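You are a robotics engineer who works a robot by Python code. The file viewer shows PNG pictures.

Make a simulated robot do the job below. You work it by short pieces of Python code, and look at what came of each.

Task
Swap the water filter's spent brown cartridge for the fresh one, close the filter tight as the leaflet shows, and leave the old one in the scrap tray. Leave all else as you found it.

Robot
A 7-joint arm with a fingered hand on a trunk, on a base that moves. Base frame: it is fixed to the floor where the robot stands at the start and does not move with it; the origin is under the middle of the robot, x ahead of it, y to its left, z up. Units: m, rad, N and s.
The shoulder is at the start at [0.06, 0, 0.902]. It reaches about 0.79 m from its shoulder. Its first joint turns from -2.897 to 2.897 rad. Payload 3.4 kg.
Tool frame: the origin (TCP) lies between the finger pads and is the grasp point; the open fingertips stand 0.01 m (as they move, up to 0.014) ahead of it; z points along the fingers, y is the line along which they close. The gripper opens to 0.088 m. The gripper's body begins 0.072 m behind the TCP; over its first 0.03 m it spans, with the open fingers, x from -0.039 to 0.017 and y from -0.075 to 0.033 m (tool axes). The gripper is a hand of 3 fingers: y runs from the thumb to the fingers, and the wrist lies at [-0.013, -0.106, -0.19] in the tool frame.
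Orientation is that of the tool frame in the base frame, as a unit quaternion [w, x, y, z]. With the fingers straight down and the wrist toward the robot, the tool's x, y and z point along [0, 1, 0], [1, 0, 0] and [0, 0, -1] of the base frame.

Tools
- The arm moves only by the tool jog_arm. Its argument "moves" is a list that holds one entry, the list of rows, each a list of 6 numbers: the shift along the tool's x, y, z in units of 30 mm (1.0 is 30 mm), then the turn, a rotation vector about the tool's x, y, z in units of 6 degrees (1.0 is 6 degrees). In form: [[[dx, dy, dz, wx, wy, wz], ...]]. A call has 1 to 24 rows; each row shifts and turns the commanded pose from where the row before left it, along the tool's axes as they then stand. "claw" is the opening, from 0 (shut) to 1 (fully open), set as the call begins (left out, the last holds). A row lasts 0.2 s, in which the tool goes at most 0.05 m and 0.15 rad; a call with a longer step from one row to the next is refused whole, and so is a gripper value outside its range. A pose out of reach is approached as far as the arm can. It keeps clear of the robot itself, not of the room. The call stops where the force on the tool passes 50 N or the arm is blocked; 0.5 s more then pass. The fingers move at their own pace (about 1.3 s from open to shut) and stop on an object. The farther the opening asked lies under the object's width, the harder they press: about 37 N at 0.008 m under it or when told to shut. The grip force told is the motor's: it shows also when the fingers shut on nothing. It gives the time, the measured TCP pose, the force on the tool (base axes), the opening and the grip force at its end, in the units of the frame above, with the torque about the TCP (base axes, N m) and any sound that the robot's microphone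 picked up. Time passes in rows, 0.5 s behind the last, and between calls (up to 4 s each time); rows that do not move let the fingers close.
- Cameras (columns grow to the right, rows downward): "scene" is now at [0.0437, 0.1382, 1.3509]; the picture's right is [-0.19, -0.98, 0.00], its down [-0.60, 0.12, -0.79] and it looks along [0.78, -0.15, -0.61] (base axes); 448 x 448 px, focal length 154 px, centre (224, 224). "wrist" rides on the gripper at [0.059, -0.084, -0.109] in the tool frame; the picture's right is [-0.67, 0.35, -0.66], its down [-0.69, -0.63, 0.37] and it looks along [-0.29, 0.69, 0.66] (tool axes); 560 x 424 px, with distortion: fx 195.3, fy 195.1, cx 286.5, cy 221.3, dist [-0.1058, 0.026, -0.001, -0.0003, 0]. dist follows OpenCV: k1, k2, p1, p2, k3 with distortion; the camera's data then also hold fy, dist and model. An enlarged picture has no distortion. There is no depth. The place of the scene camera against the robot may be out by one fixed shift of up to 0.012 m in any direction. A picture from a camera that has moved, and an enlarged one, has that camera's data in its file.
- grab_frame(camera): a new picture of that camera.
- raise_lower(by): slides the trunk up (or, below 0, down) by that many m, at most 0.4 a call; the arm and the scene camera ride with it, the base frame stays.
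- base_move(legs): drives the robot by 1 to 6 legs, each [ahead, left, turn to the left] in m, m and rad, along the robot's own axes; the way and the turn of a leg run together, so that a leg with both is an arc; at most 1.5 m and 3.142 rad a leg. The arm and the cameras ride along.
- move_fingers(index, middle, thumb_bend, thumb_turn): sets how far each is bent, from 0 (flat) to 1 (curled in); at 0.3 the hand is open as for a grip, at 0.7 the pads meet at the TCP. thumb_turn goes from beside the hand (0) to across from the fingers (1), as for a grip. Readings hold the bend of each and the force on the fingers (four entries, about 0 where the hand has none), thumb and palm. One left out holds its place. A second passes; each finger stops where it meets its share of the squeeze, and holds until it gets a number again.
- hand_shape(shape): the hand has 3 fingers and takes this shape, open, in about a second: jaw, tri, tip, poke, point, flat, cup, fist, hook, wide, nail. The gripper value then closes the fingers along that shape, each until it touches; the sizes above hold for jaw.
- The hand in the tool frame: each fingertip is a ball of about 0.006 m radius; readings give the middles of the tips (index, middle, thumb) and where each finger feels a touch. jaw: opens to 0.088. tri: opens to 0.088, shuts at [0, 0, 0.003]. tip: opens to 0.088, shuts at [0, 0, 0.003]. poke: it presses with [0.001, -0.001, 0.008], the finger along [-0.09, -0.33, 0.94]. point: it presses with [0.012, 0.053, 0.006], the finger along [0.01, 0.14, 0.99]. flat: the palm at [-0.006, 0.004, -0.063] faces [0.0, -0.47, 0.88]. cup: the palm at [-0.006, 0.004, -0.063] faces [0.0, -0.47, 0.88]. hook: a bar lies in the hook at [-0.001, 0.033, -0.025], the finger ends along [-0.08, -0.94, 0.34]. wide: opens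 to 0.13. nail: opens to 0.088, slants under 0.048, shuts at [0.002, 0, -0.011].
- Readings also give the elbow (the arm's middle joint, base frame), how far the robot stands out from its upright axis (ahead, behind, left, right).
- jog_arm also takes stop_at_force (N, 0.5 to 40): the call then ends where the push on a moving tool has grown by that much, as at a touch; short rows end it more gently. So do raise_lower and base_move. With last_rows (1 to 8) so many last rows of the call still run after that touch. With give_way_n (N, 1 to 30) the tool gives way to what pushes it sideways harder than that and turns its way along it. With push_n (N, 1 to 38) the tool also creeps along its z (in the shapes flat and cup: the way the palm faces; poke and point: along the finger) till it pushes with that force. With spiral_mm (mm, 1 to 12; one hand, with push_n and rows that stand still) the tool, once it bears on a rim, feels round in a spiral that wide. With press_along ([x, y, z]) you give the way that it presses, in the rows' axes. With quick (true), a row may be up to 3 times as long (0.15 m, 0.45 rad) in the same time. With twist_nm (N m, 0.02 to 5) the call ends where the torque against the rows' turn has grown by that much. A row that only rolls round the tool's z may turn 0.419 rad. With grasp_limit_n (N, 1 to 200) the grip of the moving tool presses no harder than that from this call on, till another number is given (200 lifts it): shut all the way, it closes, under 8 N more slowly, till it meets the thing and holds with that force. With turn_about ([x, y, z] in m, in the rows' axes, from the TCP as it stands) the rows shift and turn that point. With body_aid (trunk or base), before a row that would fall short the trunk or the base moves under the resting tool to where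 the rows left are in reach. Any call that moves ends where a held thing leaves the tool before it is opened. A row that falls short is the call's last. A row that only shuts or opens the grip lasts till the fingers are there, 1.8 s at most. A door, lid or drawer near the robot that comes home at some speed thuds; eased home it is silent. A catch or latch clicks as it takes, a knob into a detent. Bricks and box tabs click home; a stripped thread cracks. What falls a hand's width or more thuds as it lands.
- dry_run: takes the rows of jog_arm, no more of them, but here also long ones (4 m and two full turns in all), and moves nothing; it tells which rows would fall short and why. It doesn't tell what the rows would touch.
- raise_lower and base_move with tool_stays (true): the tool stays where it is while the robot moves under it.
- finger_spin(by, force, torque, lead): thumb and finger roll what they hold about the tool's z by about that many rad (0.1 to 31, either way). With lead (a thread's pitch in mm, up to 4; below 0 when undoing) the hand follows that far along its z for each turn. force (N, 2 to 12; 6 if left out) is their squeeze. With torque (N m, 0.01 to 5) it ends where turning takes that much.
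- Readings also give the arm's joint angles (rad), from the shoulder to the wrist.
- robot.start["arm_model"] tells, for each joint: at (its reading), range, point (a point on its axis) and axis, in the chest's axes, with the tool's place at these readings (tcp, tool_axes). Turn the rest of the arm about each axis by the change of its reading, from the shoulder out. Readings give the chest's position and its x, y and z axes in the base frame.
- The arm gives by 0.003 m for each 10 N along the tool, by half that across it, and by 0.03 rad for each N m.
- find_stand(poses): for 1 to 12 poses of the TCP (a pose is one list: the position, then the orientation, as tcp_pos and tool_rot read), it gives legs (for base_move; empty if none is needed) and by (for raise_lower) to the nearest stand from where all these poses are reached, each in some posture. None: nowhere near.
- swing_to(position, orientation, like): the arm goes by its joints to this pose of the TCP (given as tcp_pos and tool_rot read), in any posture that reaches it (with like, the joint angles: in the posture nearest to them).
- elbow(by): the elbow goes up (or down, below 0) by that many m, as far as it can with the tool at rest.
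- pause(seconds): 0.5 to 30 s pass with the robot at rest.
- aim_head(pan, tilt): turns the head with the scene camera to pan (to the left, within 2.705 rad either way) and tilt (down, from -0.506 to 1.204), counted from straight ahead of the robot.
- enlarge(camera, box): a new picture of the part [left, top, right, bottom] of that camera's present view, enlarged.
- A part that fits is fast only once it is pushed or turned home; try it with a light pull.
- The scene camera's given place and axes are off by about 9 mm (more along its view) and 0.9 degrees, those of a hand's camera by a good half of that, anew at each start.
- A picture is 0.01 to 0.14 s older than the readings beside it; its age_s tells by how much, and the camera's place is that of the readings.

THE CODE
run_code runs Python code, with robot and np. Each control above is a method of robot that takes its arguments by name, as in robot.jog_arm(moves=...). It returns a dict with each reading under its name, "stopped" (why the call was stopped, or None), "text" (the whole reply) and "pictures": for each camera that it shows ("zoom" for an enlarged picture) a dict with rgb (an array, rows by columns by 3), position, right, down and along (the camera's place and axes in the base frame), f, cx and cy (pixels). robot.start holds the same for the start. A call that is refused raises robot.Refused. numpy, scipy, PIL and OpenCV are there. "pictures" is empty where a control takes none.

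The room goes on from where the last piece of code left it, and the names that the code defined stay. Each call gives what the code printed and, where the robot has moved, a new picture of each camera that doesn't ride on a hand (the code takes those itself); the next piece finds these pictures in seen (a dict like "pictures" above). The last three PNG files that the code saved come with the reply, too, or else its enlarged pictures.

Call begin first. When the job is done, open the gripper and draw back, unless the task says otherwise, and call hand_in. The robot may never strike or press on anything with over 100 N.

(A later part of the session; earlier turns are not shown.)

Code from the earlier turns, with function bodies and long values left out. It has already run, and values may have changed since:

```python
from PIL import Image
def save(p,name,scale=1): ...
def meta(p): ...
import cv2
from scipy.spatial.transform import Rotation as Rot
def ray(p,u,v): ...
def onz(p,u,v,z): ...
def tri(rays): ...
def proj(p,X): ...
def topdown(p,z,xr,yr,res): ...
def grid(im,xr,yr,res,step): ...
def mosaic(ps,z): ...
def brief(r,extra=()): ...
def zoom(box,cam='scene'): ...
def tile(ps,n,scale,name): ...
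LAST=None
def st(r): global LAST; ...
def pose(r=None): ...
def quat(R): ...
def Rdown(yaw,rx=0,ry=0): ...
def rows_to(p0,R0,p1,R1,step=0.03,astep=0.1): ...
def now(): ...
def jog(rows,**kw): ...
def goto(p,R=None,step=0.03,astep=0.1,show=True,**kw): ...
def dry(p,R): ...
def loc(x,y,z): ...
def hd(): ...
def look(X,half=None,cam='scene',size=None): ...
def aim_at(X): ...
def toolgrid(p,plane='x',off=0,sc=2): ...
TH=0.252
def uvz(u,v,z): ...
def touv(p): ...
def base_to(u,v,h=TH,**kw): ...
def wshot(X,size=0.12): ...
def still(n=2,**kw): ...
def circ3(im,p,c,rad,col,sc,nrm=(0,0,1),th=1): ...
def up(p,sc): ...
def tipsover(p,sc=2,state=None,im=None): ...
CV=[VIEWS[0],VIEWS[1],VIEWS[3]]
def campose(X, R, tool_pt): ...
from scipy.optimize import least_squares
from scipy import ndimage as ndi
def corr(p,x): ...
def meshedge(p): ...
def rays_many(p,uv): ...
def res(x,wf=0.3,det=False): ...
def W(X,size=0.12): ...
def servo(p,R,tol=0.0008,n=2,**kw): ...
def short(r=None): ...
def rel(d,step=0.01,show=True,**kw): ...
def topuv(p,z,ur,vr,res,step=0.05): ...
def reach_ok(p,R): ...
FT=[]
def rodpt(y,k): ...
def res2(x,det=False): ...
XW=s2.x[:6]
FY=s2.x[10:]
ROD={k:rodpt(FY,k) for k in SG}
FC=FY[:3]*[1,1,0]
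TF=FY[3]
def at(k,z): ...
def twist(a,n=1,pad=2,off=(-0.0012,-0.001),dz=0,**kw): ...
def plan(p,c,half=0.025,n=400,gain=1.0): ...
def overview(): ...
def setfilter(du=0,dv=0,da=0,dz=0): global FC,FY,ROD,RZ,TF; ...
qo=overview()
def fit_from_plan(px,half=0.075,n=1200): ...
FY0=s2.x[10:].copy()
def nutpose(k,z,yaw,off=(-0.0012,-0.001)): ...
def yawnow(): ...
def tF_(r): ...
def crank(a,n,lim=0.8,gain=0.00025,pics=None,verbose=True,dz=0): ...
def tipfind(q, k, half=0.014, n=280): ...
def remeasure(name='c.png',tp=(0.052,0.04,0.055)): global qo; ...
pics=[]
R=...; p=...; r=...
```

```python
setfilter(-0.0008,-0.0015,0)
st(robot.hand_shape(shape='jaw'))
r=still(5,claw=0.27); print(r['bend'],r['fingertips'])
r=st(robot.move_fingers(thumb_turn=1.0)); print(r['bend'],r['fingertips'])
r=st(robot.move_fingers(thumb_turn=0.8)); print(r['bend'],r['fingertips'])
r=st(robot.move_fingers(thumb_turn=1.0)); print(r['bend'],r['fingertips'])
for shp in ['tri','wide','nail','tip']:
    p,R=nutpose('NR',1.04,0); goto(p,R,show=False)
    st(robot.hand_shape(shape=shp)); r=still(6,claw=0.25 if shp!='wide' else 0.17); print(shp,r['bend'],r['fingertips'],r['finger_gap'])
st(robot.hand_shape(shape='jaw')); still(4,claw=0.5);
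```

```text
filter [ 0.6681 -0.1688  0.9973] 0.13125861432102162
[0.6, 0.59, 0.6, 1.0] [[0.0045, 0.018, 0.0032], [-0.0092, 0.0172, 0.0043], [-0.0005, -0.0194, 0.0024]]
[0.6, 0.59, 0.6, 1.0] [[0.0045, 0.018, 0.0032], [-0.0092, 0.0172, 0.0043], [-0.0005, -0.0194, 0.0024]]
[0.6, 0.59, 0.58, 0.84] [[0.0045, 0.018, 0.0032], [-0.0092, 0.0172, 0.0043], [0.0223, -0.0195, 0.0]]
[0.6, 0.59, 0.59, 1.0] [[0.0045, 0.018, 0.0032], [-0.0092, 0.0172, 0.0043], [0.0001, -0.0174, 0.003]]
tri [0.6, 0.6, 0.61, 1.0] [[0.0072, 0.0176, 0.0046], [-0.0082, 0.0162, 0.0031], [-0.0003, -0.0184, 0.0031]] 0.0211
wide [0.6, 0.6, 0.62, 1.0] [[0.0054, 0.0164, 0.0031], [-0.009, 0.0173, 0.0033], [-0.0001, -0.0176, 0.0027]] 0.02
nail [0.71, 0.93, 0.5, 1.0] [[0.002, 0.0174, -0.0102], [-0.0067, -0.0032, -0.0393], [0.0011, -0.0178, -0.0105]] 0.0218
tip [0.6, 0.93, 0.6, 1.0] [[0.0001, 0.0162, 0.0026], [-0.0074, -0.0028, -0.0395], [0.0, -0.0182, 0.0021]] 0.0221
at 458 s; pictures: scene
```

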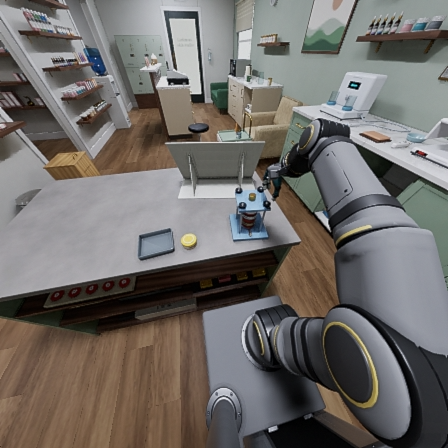

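```python
def nut_local(k,dz=0):
    q=W(pose()[0],0.07); X,im=tipfind(q,k,half=0.008,n=160); t,R=pose()
    return R.inv().apply(X-t),X,q,im
def crank(a,n,lim=0.8,off=(0,-0.0005),pad=2,pics=None,fmax=8):
    log=[]
    for i in range(n):
        r=twist(a,pad=pad,off=off)
        print('yaw %.3f'%yawnow(),'Mz',r['moment'][2],'Ft',tF_(r).round(1),'grip',r['finger_force'],r['finger forces'],'tips',(np.array(r['fingertips'])[:,:2]*1000).round(0).tolist(),r['stopped'] or '',r.get('sound',''))
        log.append(r['moment'][2])
        if pics is not None: pics.append(W(pose()[0],0.07))
        if r['stopped'] or abs(r['moment'][2])>lim or np.linalg.norm(tF_(r))>fmax: break
    return log
st(robot.hand_shape(shape='tri')); still(4,claw=0.5)
k='NR'
p,R=nutpose(k,1.02,-0.35,off=(0.001,-0.0005)); servo(p,R)
p,R=nutpose(k,0.992,-0.35,off=(0.001,-0.0005)); servo(p,R,step=0.005,stop_at_force=4)
l,X,q,im=nut_local(k); print('nut in tool',l)
short(still(6,claw=0,grasp_limit_n=10)); short(still(10,claw=0,grasp_limit_n=200)); short(still(4))
pics=[W(pose()[0],0.07)]
crank(-0.06,10,off=(0.001,-0.0005),pics=pics)
short(still(5,claw=0.55)); pics.append(W(pose()[0],0.07))
tile([plan(q,at(k,0.9938),half=0.03,gain=1.8) for q in (pics+pics[-1:]*12)[:12]],4,1,'a.png')
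```

```text
t464 uvz [ 0.6216 -0.2064  1.0206] rot [0.    0.    0.354] F [-0.6, 0.0, -0.1] M [-0.01, 0.04, 0.0] gap 0.0445 grip 0.0 ff [0.0, 0.1, 0.0, 0.0, 0.1, 0.0]
t467 uvz [ 0.6223 -0.2056  0.9917] rot [0.006 0.008 0.351] F [0.0, 0.0, -0.2] M [0.01, 0.02, -0.01] gap 0.0445 grip 0.2 ff [0.0, 0.0, 0.0, 0.0, 0.0, 0.1]
nut in tool [ 0.0001 -0.0017 -0.0056]
t469 uvz [ 0.6225 -0.2054  0.9919] rot [0.006 0.008 0.354] F [0.3, 1.3, -0.2] M [-0.01, -0.04, 0.03] gap 0.0181 grip 10.0 ff [5.3, 4.1, 0.0, 0.1, 9.3, 0.0]
   >> mean force: [0.52, 0.13, 0.08]
   >> touch: [[0.005, 0.0137, 0.0042], [-0.0061, 0.0112, 0.0023], [-0.0003, -0.0137, 0.0027]]
t471 uvz [ 0.6224 -0.2052  0.9918] rot [0.007 0.01  0.351] F [-0.4, 1.2, -0.7] M [0.02, -0.01, 0.08] gap 0.0134 grip 36.9 ff [20.7, 19.6, 0.0, 0.0, 36.0, 0.0]
   >> mean force: [-0.12, 1.07, -0.03]
   >> touch: [[0.0063, 0.0127, 0.0046], [-0.0078, 0.0104, 0.0035], [0.0005, -0.0141, 0.0019]]
t472 uvz [ 0.6224 -0.2052  0.9918] rot [0.007 0.01  0.351] F [-0.4, 1.1, 0.0] M [0.03, -0.03, 0.08] gap 0.0134 grip 37.1 ff [20.7, 19.6, 0.0, 0.1, 36.1, 0.0]
   >> mean force: [-0.12, 0.77, 0.21]
   >> touch: [[0.0064, 0.0125, 0.0041], [-0.0082, 0.0115, 0.0031], [0.0002, -0.0137, 0.0025]]
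yaw -0.294 Mz -0.08 Ft [ 0.1 -1.   0.1] grip 37.2 [19.9, 20.1, 0.1, 0.0, 36.5, 0.0] tips [[7.0, 15.0], [-8.0, 13.0], [1.0, -17.0]]  
yaw -0.235 Mz -0.07 Ft [-1.8 -0.7  0.3] grip 36.9 [20.2, 19.3, 0.1, 0.1, 36.7, 0.1] tips [[7.0, 15.0], [-8.0, 12.0], [3.0, -18.0]]  
yaw -0.177 Mz -0.23 Ft [-0.4 -1.3 -0.2] grip 36.5 [20.5, 19.2, 0.0, 0.1, 37.7, 0.0] tips [[7.0, 15.0], [-8.0, 12.0], [3.0, -17.0]]  
yaw -0.118 Mz -0.23 Ft [-2.4 -0.5 -0. ] grip 36.9 [20.4, 19.5, 0.0, 0.0, 37.7, 0.0] tips [[7.0, 15.0], [-9.0, 12.0], [4.0, -18.0]]  
yaw -0.065 Mz -0.35 Ft [-2.7 -0.8  0.1] grip 37.2 [20.3, 20.7, 0.1, 0.1, 38.6, 0.0] tips [[7.0, 15.0], [-10.0, 12.0], [4.0, -18.0]]  
yaw -0.008 Mz -0.44 Ft [-2.1 -2.1  0. ] grip 37.1 [21.4, 22.4, 0.0, 0.1, 41.5, 0.0] tips [[7.0, 15.0], [-10.0, 12.0], [4.0, -18.0]]  
yaw 0.046 Mz -0.51 Ft [-2.  -2.   0.2] grip 36.6 [21.8, 23.5, 0.0, 0.0, 42.7, 0.0] tips [[7.0, 15.0], [-10.0, 12.0], [4.0, -18.0]]  
yaw 0.125 Mz 0.0 Ft [-0.9 -1.4  0.1] grip 37.0 [19.8, 35.0, 0.1, 0.0, 34.8, 0.1] tips [[9.0, 14.0], [-9.0, 6.0], [7.0, -13.0]]  
yaw 0.184 Mz -0.08 Ft [-4.1 -0.   0.3] grip 36.7 [22.1, 37.4, 0.0, 0.1, 35.3, 0.1] tips [[9.0, 14.0], [-9.0, 6.0], [8.0, -12.0]]  
yaw 0.239 Mz 0.01 Ft [-5.7 -0.2 -0.3] grip 37.2 [21.9, 41.9, 0.0, 0.0, 35.2, 0.1] tips [[9.0, 16.0], [-8.0, 5.0], [10.0, -12.0]]  
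t484 uvz [ 0.6237 -0.2058  0.9917] rot [ 0.002  0.003 -0.241] F [-0.4, -0.4, 0.4] M [-0.01, 0.0, -0.03] gap 0.0481 grip 0.1 ff [0.0, 0.1, 0.0, 0.0, 0.0, 0.0]
   >> mean force: [0.09, -1.02, 0.1]
at 484 s; pictures: scene, a.png
```

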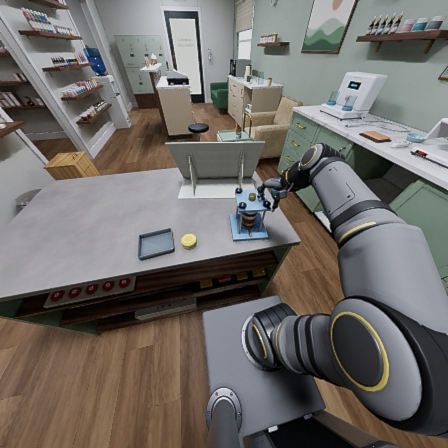

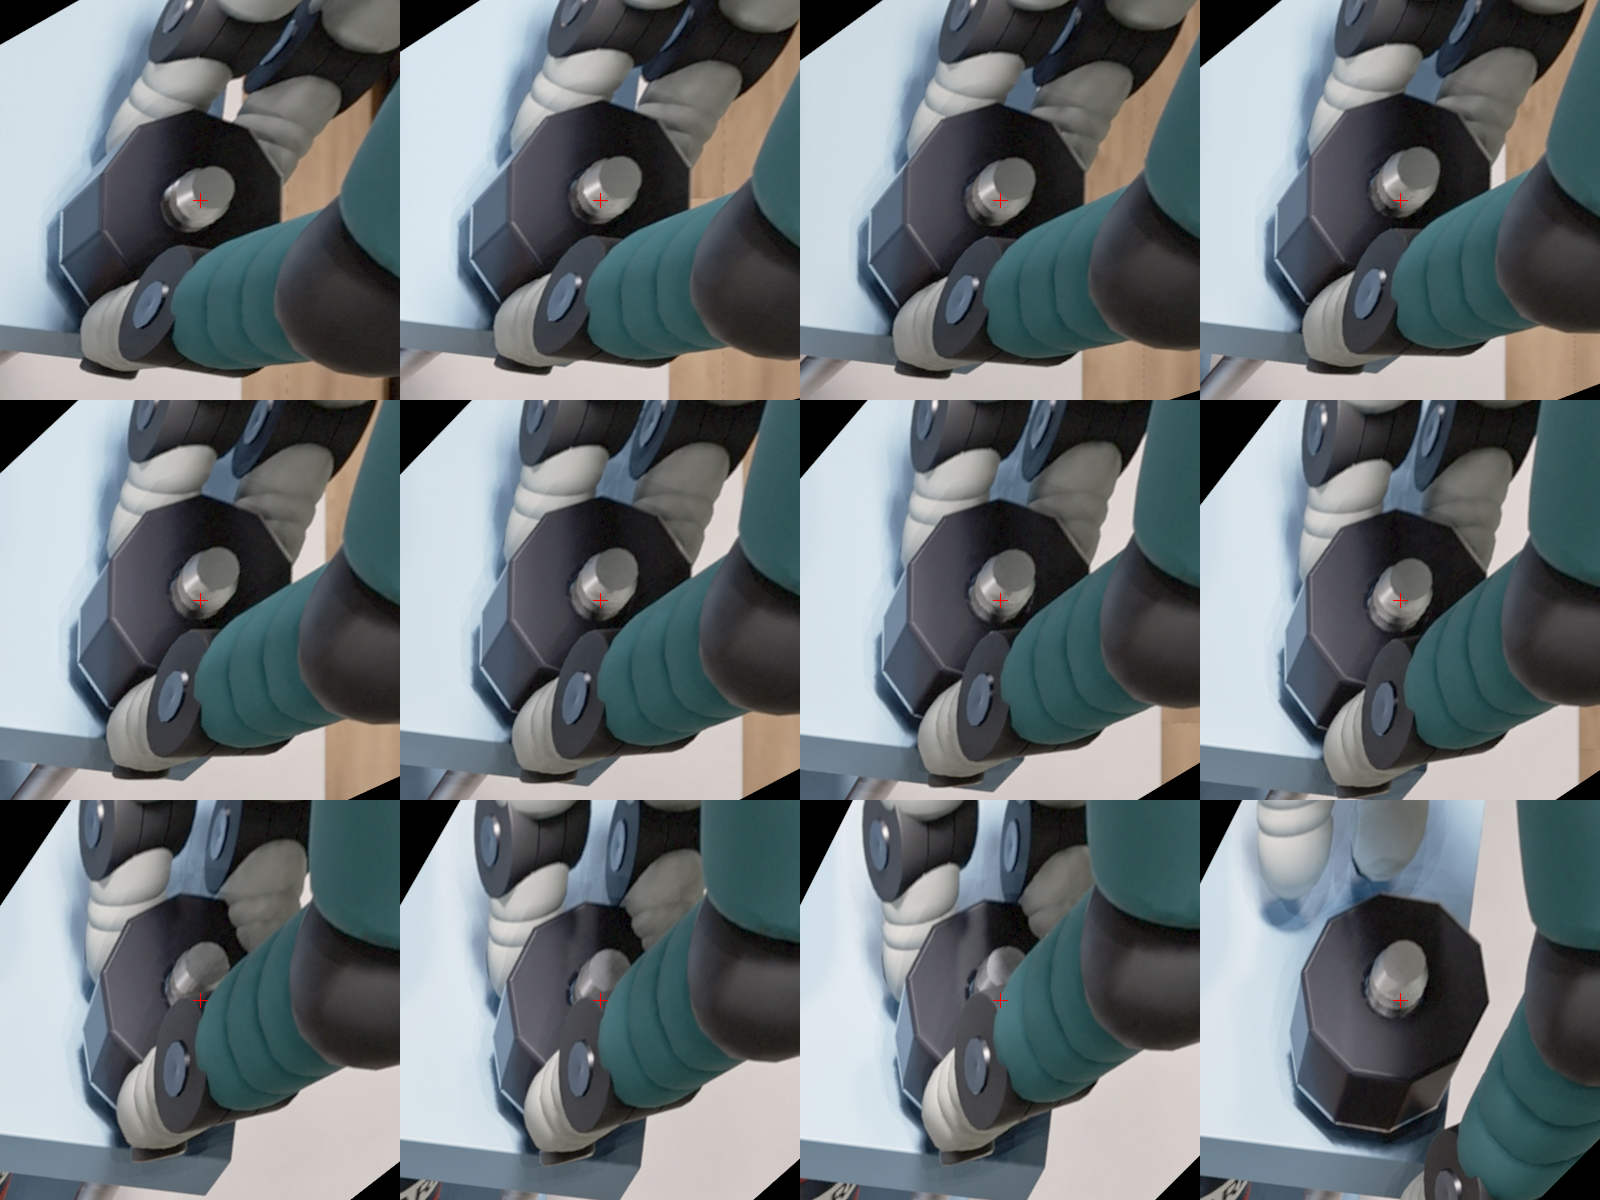

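```python
def center_on(k,z,yaw,off,zt=None):
    # stand over the nut so that the rod lies at 'off' in the tool frame, by the close view
    p,R=nutpose(k,z,yaw,off=off); r=goto(p,R,step=0.005,stop_at_force=4,show=False)
    if r['stopped']: short(r); raise RuntimeError('touched on the way down')
    for i in range(3):
        l,X,q,im=nut_local(k); e=np.array([l[0]-off[0],l[1]-off[1],0]); t,Rm=pose()
        print('  rod in tool',(l*1000).round(1),'z',t[2])
        if np.linalg.norm(e)>0.006: raise RuntimeError('far off')
        if np.linalg.norm(e)<0.0006 and abs(t[2]-z)<0.0008: break
        if i<2: rel(Rm.apply(e)*0.9+[0,0,z-t[2]],show=False)
    return q
def crack(k,yaw0=-0.35,off=(0.0002,-0.0015),nmax=10):
    t=pose()[0]
    if t[2]<1.018: rel([0,0,1.022-t[2]],show=False)
    p,R=nutpose(k,1.022,yaw0,off=off); goto(p,R,show=False)
    q=center_on(k,0.992,yaw0,off); pics=[q]
    still(6,claw=0,grasp_limit_n=10); still(10,claw=0,grasp_limit_n=200); short(still(4))
    peak=0
    for i in range(nmax):
        m=-crank(-0.06,1,off=(0.001,-0.0005))[0]
        if LAST['stopped'] or np.linalg.norm(tF_(LAST))>7.5 or m>0.8: break
        if peak>0.33 and m<peak-0.15: break
        peak=max(peak,m)
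    pics.append(W(pose()[0],0.07))
    short(still(5,claw=0.55)); pics.append(W(pose()[0],0.07))
    print('peak',peak)
    return [plan(q,at(k,0.9938),half=0.03,gain=1.8) for q in pics]
tile(crack('FL'),3,1.2,'a.png')
```

```text
rod in tool [-1.5 -2.1 -5.7] z 0.9916
  rod in tool [-1.1  0.3 -8. ] z 0.9893
  rod in tool [ 1.5 -1.9 -3.5] z 0.9938
t495 uvz [ 0.7145 -0.1358  0.9941] rot [ 0.003 -0.002  0.352] F [-3.3, -4.2, -0.4] M [-0.01, -0.06, -0.1] gap 0.0129 grip 36.4 ff [18.2, 21.9, 0.0, 0.1, 37.0, 0.0]
   >> mean force: [-4.16, -4.42, -0.15]
   >> touch: [[0.0068, 0.0133, 0.0043], [-0.0043, 0.0087, 0.0035], [0.0018, -0.014, 0.0017]]
yaw -0.300 Mz -0.24 Ft [-6.4 -3.4 -0.1] grip 37.2 [19.8, 21.5, 0.1, 0.0, 38.1, 0.0] tips [[11.0, 15.0], [-6.0, 10.0], [4.0, -17.0]]  
yaw -0.238 Mz -0.14 Ft [-4.6 -1.9 -0.1] grip 37.7 [18.0, 22.9, 0.0, 0.0, 38.5, 0.0] tips [[11.0, 14.0], [-6.0, 10.0], [4.0, -17.0]]  
yaw -0.177 Mz -0.31 Ft [-4.4 -1.3 -0.1] grip 37.3 [18.9, 23.4, 0.0, 0.0, 38.8, 0.1] tips [[10.0, 14.0], [-6.0, 10.0], [4.0, -18.0]]  
yaw -0.120 Mz -0.09 Ft [-2.8  7.3  1.1] grip 36.9 [12.6, 0.0, 0.0, 0.0, 0.0, 0.0] tips [[6.0, 1.0], [-7.0, 5.0], [-7.0, 5.0]] stopped in row 3: the held thing left the tool; the commanded pose is now the measured one 
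t502 uvz [ 0.7212 -0.1354  0.9943] rot [-0.005 -0.004  0.12 ] F [0.2, 0.0, 0.8] M [0.02, 0.02, -0.03] gap 0.0496 grip 0.0 ff [0.0, 0.0, 0.0, 0.0, 0.1, 0.1]
   >> mean force: [3.12, -0.02, -0.26]
peak 0.31
at 503 s; pictures: scene, a.png
```

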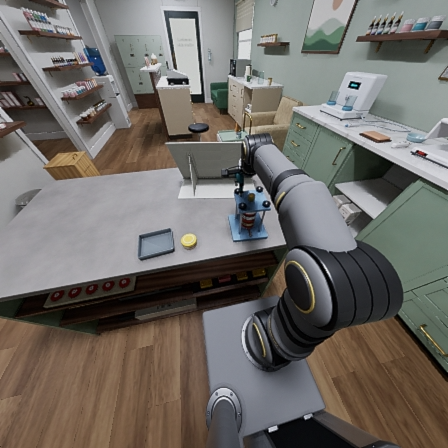

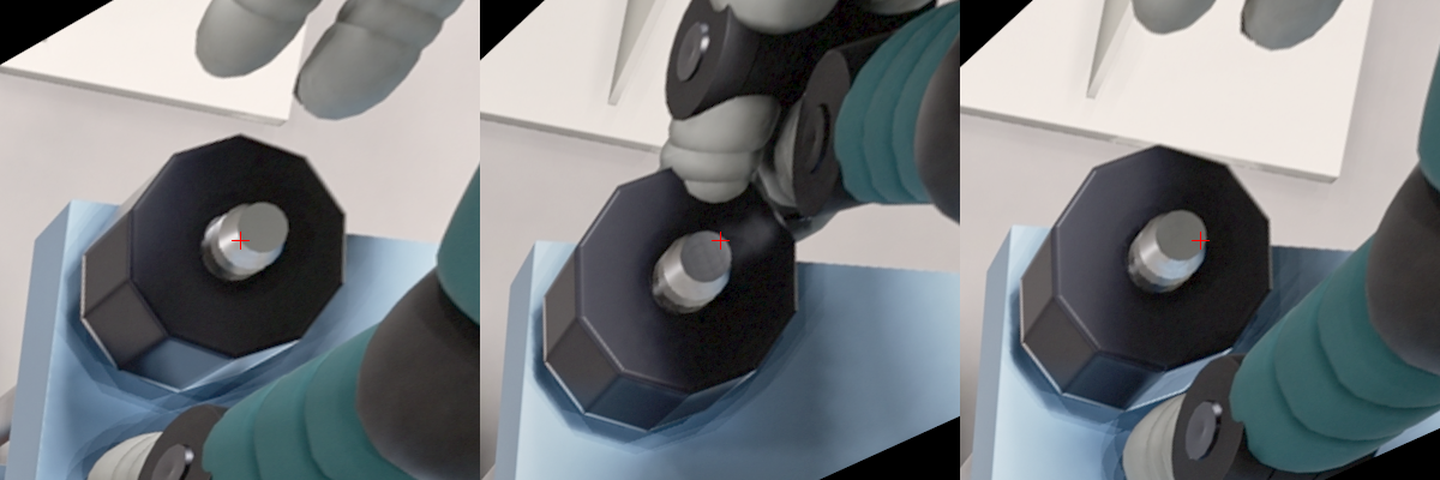

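```python
rel([0,0,0.035],show=False)
print(LAST['joint angles'],LAST['elbow'],LAST['chest position'])
t0=pose()[0]
for d in [(0,0,0),(0.001,0,0),(0.001,0,0),(0,0.001,0),(0,0.001,0),(0,0,0.001),(0,0,-0.001),(-0.001,0,0),(0,-0.001,0),(-0.001,-0.001,0)]:
    rel(uvz(*d),show=False); a=pose()[0]; ja=LAST['joint angles']; now(); b=pose()[0]; st(robot.pause(seconds=1.5)); c=pose()[0]
    print(d,(touv(a-t0)*1000).round(1),(touv(b-t0)*1000).round(1),(touv(c-t0)*1000).round(1),ja,LAST['chest position'][2])
```

```text
[-0.061, -0.047, -0.115, 1.546, -0.052, 0.993, 0.073] [0.3236, -0.0375, 1.1635] [0.2439, -0.0551, 0.9015]
(0, 0, 0) [0.  0.1 0. ] [ 0.   0.1 -0.1] [ 0.   0.1 -0.1] [-0.061, -0.047, -0.115, 1.545, -0.052, 0.993, 0.073] 0.9015
(0.001, 0, 0) [ 0.7 -0.2  0.4] [ 0.8 -0.2  0.5] [ 0.8 -0.2  0.5] [-0.063, -0.04, -0.115, 1.539, -0.052, 0.995, 0.073] 0.9015
(0.001, 0, 0) [ 0.8 -0.2  0.5] [ 2.   0.2 -0.4] [ 2.   0.1 -0.3] [-0.061, -0.04, -0.115, 1.539, -0.052, 0.993, 0.073] 0.9015
(0, 0.001, 0) [ 1.6  0.6 -0.4] [ 2.   2.  -0.8] [ 1.9  1.9 -0.8] [-0.063, -0.04, -0.113, 1.539, -0.054, 0.993, 0.077] 0.9015
(0, 0.001, 0) [ 1.5  2.4 -0.8] [2.1 2.  0.3] [2.1 1.8 0.3] [-0.065, -0.04, -0.112, 1.541, -0.056, 0.991, 0.08] 0.9015
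(0, 0, 0.001) [0.7 1.5 1. ] [0.6 1.6 1.2] [0.6 1.6 1.2] [-0.065, -0.04, -0.112, 1.539, -0.056, 0.995, 0.082] 0.9015
(0, 0, -0.001) [ 1.2  1.8 -1.6] [ 1.3  1.7 -1.8] [ 1.3  1.7 -1.8] [-0.065, -0.04, -0.112, 1.541, -0.056, 0.991, 0.08] 0.9015
(-0.001, 0, 0) [-0.1  2.3 -1.5] [-0.1  2.3 -1.6] [-0.2  2.2 -1.6] [-0.065, -0.045, -0.11, 1.548, -0.058, 0.99, 0.082] 0.9015
(0, -0.001, 0) [-0.2  2.2 -1.6] [-1.3  2.   0.3] [-1.3  2.1  0.3] [-0.065, -0.045, -0.11, 1.548, -0.058, 0.99, 0.082] 0.9015
(-0.001, -0.001, 0) [-0.9  1.2 -0.5] [-1.   1.1 -0.4] [-1.   1.1 -0.4] [-0.063, -0.047, -0.113, 1.552, -0.054, 0.99, 0.077] 0.9015
at 529 s; pictures: scene
```

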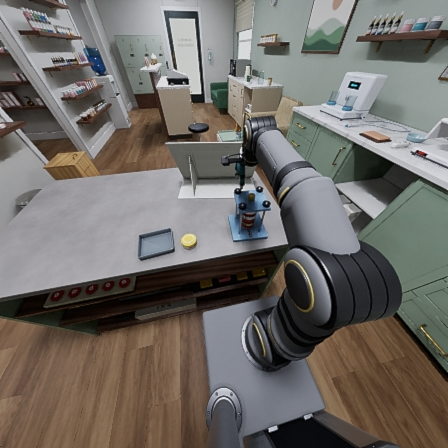

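```python
def mpose(r=None):
    r=r or LAST; q=r['tool_rot']; return np.array(r['tcp_pos'],float),Rot.from_quat([q[1],q[2],q[3],q[0]])
# camera mount in the tool frame
ps=[];Ms=[]
for p in CV+[f['raw'] for f in FT]:
    t,R=mpose(p['state']); ps.append(R.inv().apply(np.array(p['position'])-t)); Ms.append((R.inv()*Rot.from_matrix(np.array([p['right'],p['down'],p['along']]).T)))
CP=np.mean(ps,0); CR=Rot.concatenate(Ms).mean(); print(CP,np.std(ps,0))
class Est: pass
K=Est()
def reset(r=None):
    K.p,K.R=mpose(r); K.P=0.7**2; K.Q=3.0**2; K.last=(K.p.copy(),K.R)
def update(r):
    p,R=mpose(r)
    f=np.linalg.norm(r.get('mean force') or r['ft_force'])
    if np.linalg.norm(p-K.p)>0.005 or (K.R.inv()*R).magnitude()>0.04: print('   (estimate reset)',(p-K.p).round(4)); reset(r); return
    if f<2.2 and np.linalg.norm(p-K.last[0])>0.00035:
        g=K.P/(K.P+0.7**2); K.p=K.p+g*(p-K.p); K.P*=1-g
        g=K.Q/(K.Q+3.0**2); K.R=K.R*Rot.from_rotvec(g*(K.R.inv()*R).as_rotvec()); K.Q*=1-g
    K.last=(p,R)
def pose(r=None):
    if r is None or r is LAST: return K.p.copy(),K.R
    return mpose(r)
def arm(rows,**kw):
    r=st(robot.jog_arm(moves=[rows],**kw))
    if r['stopped'] or any(k in kw for k in ('push_n','give_way_n','spiral_mm')): reset(r); return r
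    c=np.array(kw.get('turn_about',[0,0,0]),float); p0,R0_=K.p.copy(),K.R
    for row in rows:
        X=K.p+K.R.apply(c+np.array(row[:3])*0.03); K.R=K.R*Rot.from_rotvec(np.array(row[3:])*np.radians(6)); K.p=X-K.R.apply(c)
    d=np.linalg.norm(K.p-p0)*1000; a=(R0_.inv()*K.R).magnitude()
    if d>0 or a>0: K.P+=0.1**2+(0.006*d)**2+(1.0*a)**2; K.Q+=0.3**2+(0.01*d)**2+(4*a)**2
    update(r); return r
def jog(rows,**kw):
    for i in range(0,len(rows),24):
        r=arm(rows[i:i+24],**kw)
        if r['stopped']: break
    return r
def still(n=2,**kw): return arm([[0,0,0,0,0,0]]*n,**kw)
def now():
    r=st(robot.pause(seconds=0.5)); update(r); return r
def twist(a,n=1,pad=2,off=(-0.0012,-0.001),dz=0,**kw):
    rows=[[0,0,dz/n/0.03,0,0,a/n/np.radians(6)]]*n+[[0]*6]*pad
    return arm(rows,turn_about=[off[0],off[1],0],**kw)
def withpose(z,t,R):
    q=dict(z); q['position']=t+R.apply(CP); q['right'],q['down'],q['along']=(R*CR).as_matrix().T; return q
def W(X,size=0.12):
    z=wshot(X,size); z2=withpose(z,K.p,K.R); q=corr(z2,XW); q['raw']=z2; q['t']=K.p.copy(); q['R']=K.R; return q
reset()
c=proj(robot.grab_frame(camera='wrist')['pictures']['wrist'],ROD['FL']); box=[c[0]-50,c[1]-37.5,c[0]+50,c[1]+37.5]
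def shot(): return zoom(box,'wrist')
z0=shot(); g0=z0['rgb'].astype(np.float32).mean(-1); q0=withpose(z0,K.p,K.R); tot=np.zeros(3); t0,Rr=pose()
cc=proj(q0,ROD['FL']).round().astype(int); tm=g0[cc[1]-70:cc[1]+70,cc[0]-70:cc[0]+70]
for d in [(0.001,0,0),(0.001,0,0),(0,0.001,0),(0,0.001,0),(0,0,0.001),(0,0,-0.001),(-0.001,0,0),(0,-0.001,0),(-0.001,-0.001,0),(0,0,0.0005),(0,0,-0.0005),(0,0,-0.003),(0,0,0.003)]:
    rel(uvz(*d),show=False); tot+=uvz(*d); z=shot(); m=cv2.matchTemplate(z['rgb'].astype(np.float32).mean(-1),tm,cv2.TM_CCOEFF_NORMED); loc_=np.array(cv2.minMaxLoc(m)[3])+70-cc
    print(d,'seen',loc_,'expected',(proj(withpose(z,t0+tot,Rr),ROD['FL'])-proj(q0,ROD['FL'])).round(1))
print('mm per px',np.linalg.norm(ROD['FL']-q0['position'])/q0['f']*1000)
```

```text
[ 0.0591 -0.0848 -0.1092] [0.0007 0.0007 0.0009]
(0.001, 0, 0) seen [-6  9] expected [-2.3  5.5]
(0.001, 0, 0) seen [-7 13] expected [-4.6 11. ]
(0, 0.001, 0) seen [-1 16] expected [ 0.2 14.3]
(0, 0.001, 0) seen [ 1 17] expected [ 5.  17.5]
(0, 0, 0.001) seen [-2 20] expected [ 1.5 18.8]
(0, 0, -0.001) seen [-2 22] expected [ 5.  17.5]
(-0.001, 0, 0) seen [ 5 21] expected [ 7.3 12. ]
(0, -0.001, 0) seen [ 3 11] expected [2.5 8.7]
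(-0.001, -0.001, 0) seen [-2  1] expected [0. 0.]
(0, 0, 0.0005) seen [-1  4] expected [-1.8  0.7]
(0, 0, -0.0005) seen [-1  4] expected [0. 0.]
(0, 0, -0.003) seen [11 -1] expected [10.7 -4. ]
(0, 0, 0.003) seen [0 0] expected [0. 0.]
mm per px 0.16444879468895285
at 536 s; pictures: scene, 582_zoom.png, 584_zoom.png, 586_zoom.png
```

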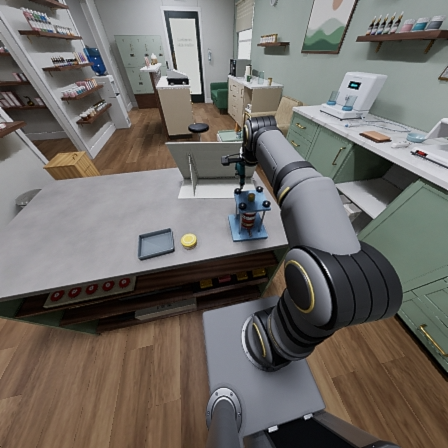

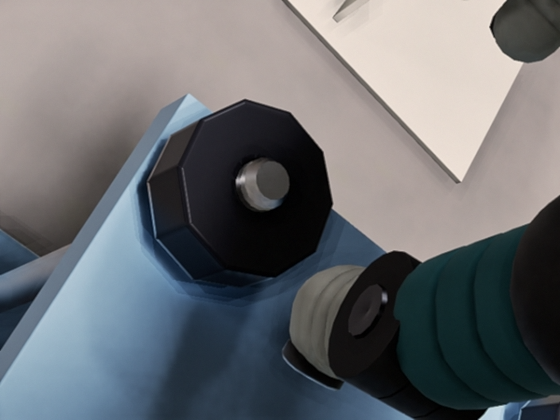

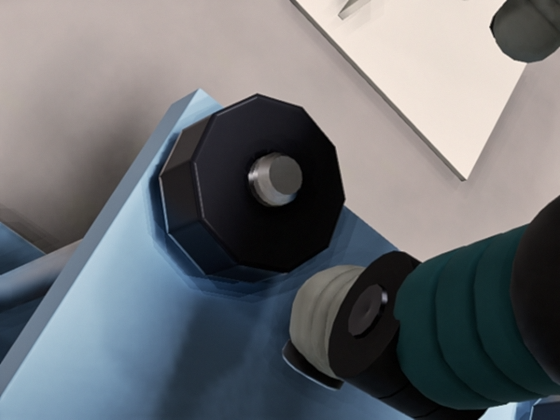

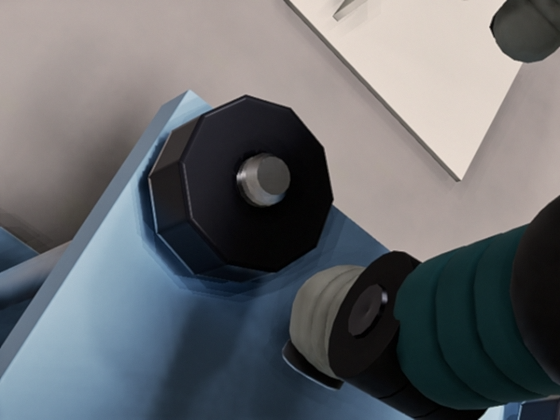

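```python
z0=shot(); g0=z0['rgb'].astype(np.float32).mean(-1); t0,Rr=pose(); tot=np.zeros(3)
tm=g0[cc[1]-70:cc[1]+70,cc[0]-70:cc[0]+70]; D=[]
rng=np.random.default_rng(0)
for i in range(14):
    d=rng.uniform(-0.0015,0.0015,3)-tot*0.5
    rel(d,show=False); tot+=d; z=shot(); m=cv2.matchTemplate(z['rgb'].astype(np.float32).mean(-1),tm,cv2.TM_CCOEFF_NORMED); l1=np.array(cv2.minMaxLoc(m)[3])
    now(); z=shot(); m=cv2.matchTemplate(z['rgb'].astype(np.float32).mean(-1),tm,cv2.TM_CCOEFF_NORMED); l2=np.array(cv2.minMaxLoc(m)[3])
    D.append([l1,l2,proj(withpose(z,t0+tot,Rr),ROD['FL']),proj(z,ROD['FL']),proj(withpose(z,*mpose()),ROD['FL']),proj(withpose(z,*pose()),ROD['FL'])])
D=np.array(D,float)
for j,n in [(0,'unsettled'),(2,'command'),(3,'camera data'),(4,'tcp reading'),(5,'filtered')]: print(n,((D[:,j]-D[:,1]).std(0)*0.164).round(2),'mm')
Image.fromarray(z['rgb']).save('a.png')
```

```text
unsettled [0.24 0.25] mm
command [0.41 0.29] mm
camera data [0.73 0.47] mm
tcp reading [0.62 0.42] mm
filtered [0.41 0.34] mm
at 551 s; pictures: scene, a.png
```

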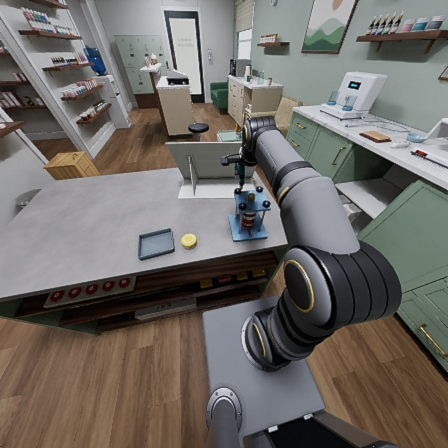

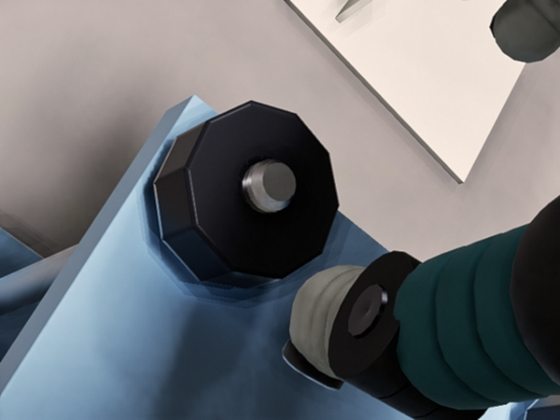

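```python
def center_on(k,z,yaw,off,upd=True):
    p,R=nutpose(k,z,yaw,off=off); r=goto(p,R,step=0.005,stop_at_force=4,show=False)
    if r['stopped']: short(r); raise RuntimeError('touched on the way down')
    for i in range(4):
        now(); l,X,q,im=nut_local(k); e=np.array([l[0]-off[0],l[1]-off[1],0]); t,Rm=pose()
        print('  rod in tool',(l*1000).round(1),'z %.4f'%t[2],'vs model',(touv(X-ROD[k])*1000).round(1)[:2])
        if np.linalg.norm(e)>0.006: raise RuntimeError('far off')
        if np.linalg.norm(e)<0.0006 and abs(t[2]-z)<0.0006: break
        if i<3: rel(Rm.apply(e)*0.8+[0,0,z-t[2]],show=False)
    return q
def crack(k,yaw0=-0.35,off=(0.0002,-0.0015),nmax=10,z=0.9915):
    t=pose()[0]
    if t[2]<1.018: rel([0,0,1.022-t[2]],show=False)
    p,R=nutpose(k,1.022,yaw0,off=off); goto(p,R,show=False); now()
    q=center_on(k,z,yaw0,off); pics=[q]
    still(6,claw=0,grasp_limit_n=10); still(10,claw=0,grasp_limit_n=200); short(still(4))
    peak=0
    if np.linalg.norm(tF_(LAST))<4.5:
      for i in range(nmax):
        m=-crank(-0.06,1,off=(0.001,-0.0005))[0]
        if LAST['stopped'] or np.linalg.norm(tF_(LAST))>7 or m>0.8: break
        if peak>0.33 and m<peak-0.15: break
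        peak=max(peak,m)
    pics.append(W(pose()[0],0.07))
    short(still(5,claw=0.55)); pics.append(W(pose()[0],0.07))
    print('peak',peak)
    return [plan(q,at(k,0.9938),half=0.03,gain=1.8) for q in pics]
remeasure()
tile(crack('FL'),3,1.2,'a.png')
```

```text
resid mm 0.63 shift [0.0003 0.0047 0.    ] 0.041
filter [ 0.6684 -0.164   0.9973] 0.17257254980008946
from start [-0.0094  0.0107  0.    ] -4.3
  rod in tool [-2.4 -0.8 -5.5] z 0.9918 vs model [-0.1 -2.6]
  rod in tool [-0.  -1.1 -5.9] z 0.9914 vs model [ 0.2 -2.2]
t566 uvz [ 0.7152 -0.1276  0.9914] rot [-0.001 -0.001  0.349] F [-2.0, -3.3, -0.3] M [-0.03, -0.01, -0.02] gap 0.0134 grip 36.9 ff [21.9, 14.2, 0.0, 0.0, 35.1, 0.0]
   >> mean force: [-2.91, -3.41, 0.09]
   >> touch: [[0.0068, 0.012, 0.0038], [-0.0081, 0.0059, 0.0019], [0.0008, -0.0146, 0.0025]]
yaw -0.289 Mz -0.16 Ft [-3.  -2.8  0.2] grip 37.3 [23.7, 13.5, 0.1, 0.0, 35.2, 0.0] tips [[7.0, 16.0], [-9.0, 9.0], [1.0, -17.0]]  
   (estimate reset) [-0.0014 -0.0049 -0.0002]
yaw -0.241 Mz -0.27 Ft [-5.6 -1.7  0.1] grip 36.9 [24.1, 21.6, 0.0, 0.1, 34.3, 0.0] tips [[8.0, 16.0], [-9.0, 8.0], [4.0, -17.0]]  
yaw -0.181 Mz -0.33 Ft [-5.3 -2.2  0.1] grip 37.3 [25.0, 15.6, 0.0, 0.0, 35.5, 0.0] tips [[7.0, 16.0], [-10.0, 8.0], [4.0, -17.0]]  
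yaw -0.139 Mz 0.01 Ft [ 3.1 11.9  1.6] grip 37.0 [7.3, 0.0, 0.0, 0.0, 0.1, 0.1] tips [[4.0, -8.0], [-8.0, -11.0], [2.0, 21.0]] stopped in row 3: the held thing left the tool; the commanded pose is now the measured one 
t573 uvz [ 0.7183 -0.1277  0.9933] rot [-0.007  0.003  0.137] F [-0.9, 0.0, 1.0] M [-0.02, -0.03, 0.01] gap 0.048 grip 0.1 ff [0.0, 0.1, 0.1, 0.0, 0.3, 0.0]
   >> mean force: [0.73, -0.55, 0.38]
   >> touch: [-, -, [0.0052, -0.0273, 0.0031]]
peak 0.33
at 573 s; pictures: scene, c.png, a.png
```

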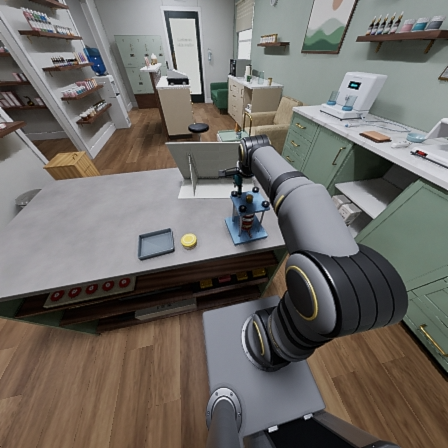

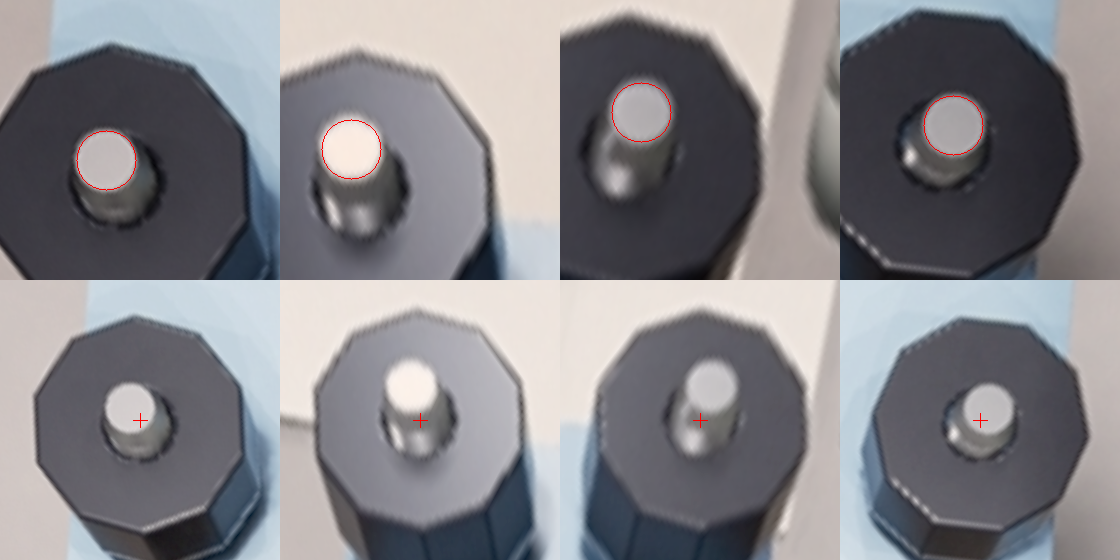

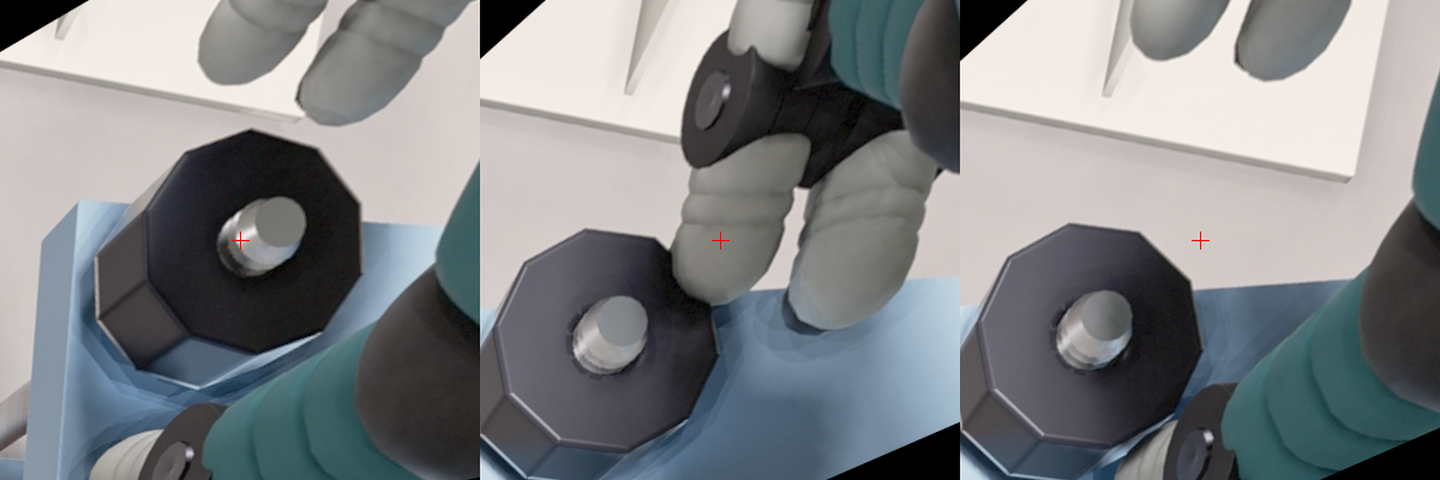

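```python
rel([0,0,0.05],show=False)
setfilter(-0.007,0.009,0.16)
remeasure(); remeasure()
```

```text
filter [ 0.6614 -0.155   0.9973] 0.33257254980008943
resid mm 0.44 shift [0.0003 0.     0.    ] -0.008
filter [ 0.6617 -0.155   0.9973] 0.32471705407670565
from start [-0.0161  0.0198  0.    ] 4.4
resid mm 0.57 shift [ 0.0009 -0.0003  0.    ] 0.0
filter [ 0.6626 -0.1553  0.9973] 0.3247442172250117
from start [-0.0153  0.0194  0.    ] 4.4
at 578 s; pictures: scene, c.png
```

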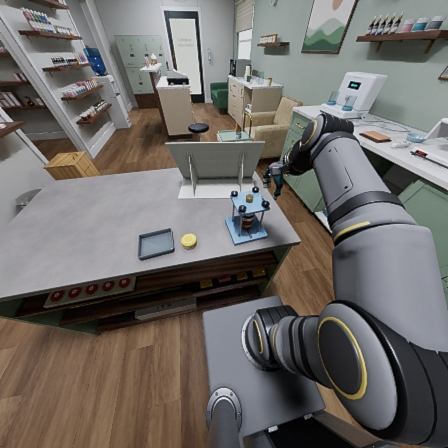

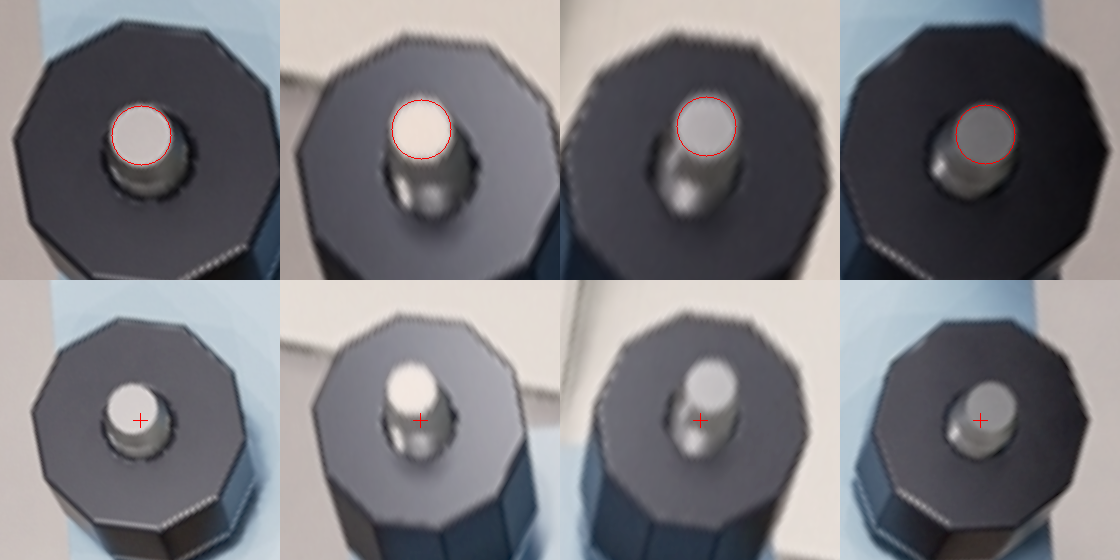

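```python
st(robot.hand_shape(shape='jaw')); still(4,claw=0.55)
yaw=TF-TH; R=Rdown(TF); off=np.array([-0.002,-0.001,0])
kc=FC+uvz(0,-0.0015,0)
goto(kc+[0,0,1.025]-R.apply(off),R,show=False); now()
r=goto(kc+[0,0,0.9935]-R.apply(off),R,step=0.005,stop_at_force=4,show=False); now(); short()
q=W(pose()[0],0.08); im=tipsover(q,2,LAST); circ3(im,q,kc+[0,0,1.0014],0.011,(0,255,0),2); Image.fromarray(im).save('a.png')
short(still(6,claw=0.1,grasp_limit_n=10)); short(still(8,claw=0.1,grasp_limit_n=28)); print(LAST['fingertips'])
```

```text
t585 uvz [ 0.6633 -0.1552  0.9933] rot [ 0.001 -0.001 -0.073] F [0.1, -0.5, -0.3] M [0.01, 0.0, -0.01] gap 0.0491 grip 0.0 ff [0.0, 0.0, 0.0, 0.1, 0.0, 0.0]
   >> mean force: [-0.14, -0.2, -0.16]
   (estimate reset) [ 0.0011 -0.005   0.0055]
t587 uvz [ 0.6631 -0.1603  0.9988] rot [-0.009 -0.005 -0.069] F [1.9, -10.5, 16.7] M [-0.09, -0.13, -0.07] gap 0.0122 grip 9.4 ff [4.5, 1.3, 0.1, 0.0, 6.5, 0.1]
   >> mean force: [0.23, -3.7, 7.46]
   >> touch: [[0.0055, 0.0123, 0.0024], [-0.0053, 0.0068, 0.0082], [-0.0035, -0.011, 0.0007]]
t589 uvz [ 0.6631 -0.1603  0.9988] rot [-0.009 -0.005 -0.069] F [0.7, -8.3, 9.0] M [0.04, 0.1, 0.05] gap 0.0101 grip 8.4 ff [2.9, 0.1, 0.0, 0.0, 4.9, 0.1]
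   >> mean force: [7.02, -9.06, 9.64]
   >> touch: [[0.0065, 0.0118, 0.0039], -, [-0.0028, -0.0113, 0.0019]]
[[0.0055, 0.0129, 0.0049], [-0.0089, 0.008, 0.0035], [-0.0041, -0.0118, 0.0023]]
at 589 s; pictures: scene, a.png
```

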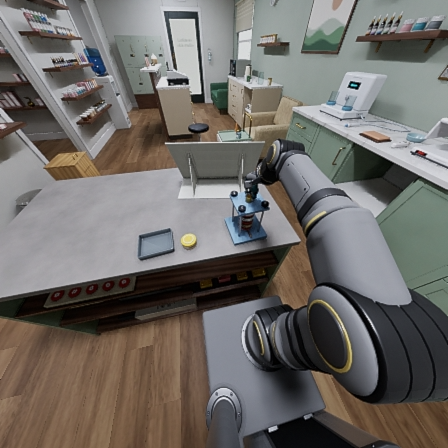

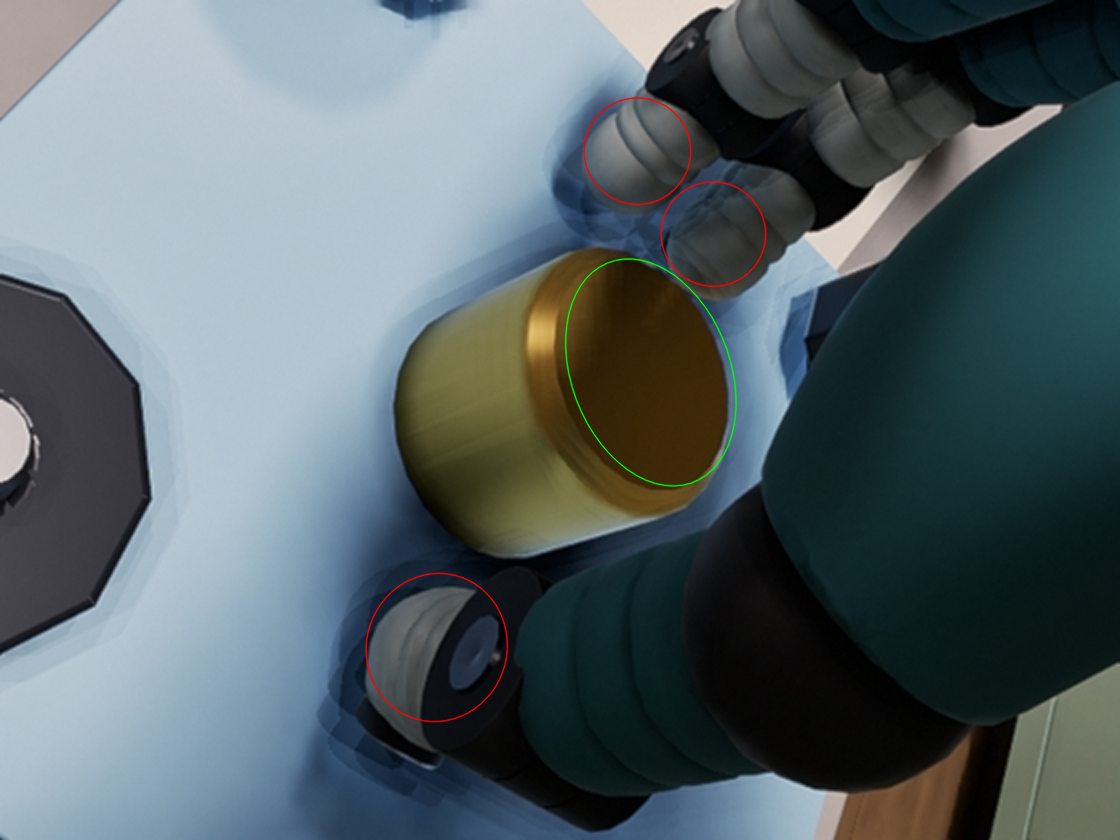

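```python
print(LAST['text'])
qa=W(pose()[0],0.16); sa=look(FC+[0,0,0.93],size=0.3)
r=now(); short(r)
r=still(5,claw=0.55); short(r); now(); short()
qb=W(pose()[0],0.16); sb=look(FC+[0,0,0.93],size=0.3)
tile([qa,qb],2,1.5,'a.png'); tile([sa,sb],2,1.8,'b.png')
```

```text
time_s: 589.4
tcp_pos: [0.6819, 0.01, 0.9983]
tool_rot: [0.004, 0.585, 0.811, 0.002]
ft_force: [0.7, -8.3, 9.0]
mean force: [7.02, -9.06, 9.64]
moment: [0.04, 0.1, 0.05]
finger_gap: 0.0101
finger_force: 8.4
shape: jaw
bend: [0.63, 0.69, 0.65, 1.0]
finger forces: [2.9, 0.1, 0.0, 0.0, 4.9, 0.1]
fingertips: [[0.0055, 0.0129, 0.0049], [-0.0089, 0.008, 0.0035], [-0.0041, -0.0118, 0.0023]]
touch: [[0.0065, 0.0118, 0.0039], -, [-0.0028, -0.0113, 0.0019]]
joint angles: [0.007, -0.244, -0.178, 1.843, 0.143, 0.911, -0.321]
elbow: [0.2726, -0.0529, 1.1614]
joints allow a turn about the tool's z of: [2.094, -1.745]
trunk travel left (down, up): [-0.374, 0.216]
robot x, y, heading: [0.2452, -0.0563, 0.248]
stands out: [0.484, 0.277, 0.278, 0.275]
chest position: [0.2443, -0.056, 0.9018]
chest axes: [[0.9693, 0.2458, 0.0014], [-0.2458, 0.9693, 0.0007], [-0.0012, -0.001, 1.0]]
head pan, tilt: [-0.201, 0.85]
t590 uvz [ 0.6631 -0.1603  0.9988] rot [-0.009 -0.005 -0.069] F [3.5, -5.8, 4.0] M [0.05, 0.24, 0.07] gap 0.0097 grip 5.7 ff [0.0, 0.1, 0.0, 0.0, 0.1, 0.1]
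   >> mean force: [2.33, -9.21, 10.7]
t593 uvz [ 0.6631 -0.1603  0.9988] rot [-0.009 -0.005 -0.069] F [-0.8, 0.3, 0.1] M [0.02, 0.02, -0.03] gap 0.0467 grip 0.1 ff [0.1, 0.0, 0.0, 0.0, 0.0, 0.0]
   >> mean force: [0.64, -1.43, 1.97]
t593 uvz [ 0.6631 -0.1603  0.9988] rot [-0.009 -0.005 -0.069] F [0.1, 0.0, 0.7] M [0.02, 0.01, -0.02] gap 0.0467 grip 0.2 ff [0.1, 0.1, 0.1, 0.0, 0.0, 0.0]
   >> mean force: [-0.2, 0.25, -0.26]
at 593 s; pictures: scene, a.png, b.png
```

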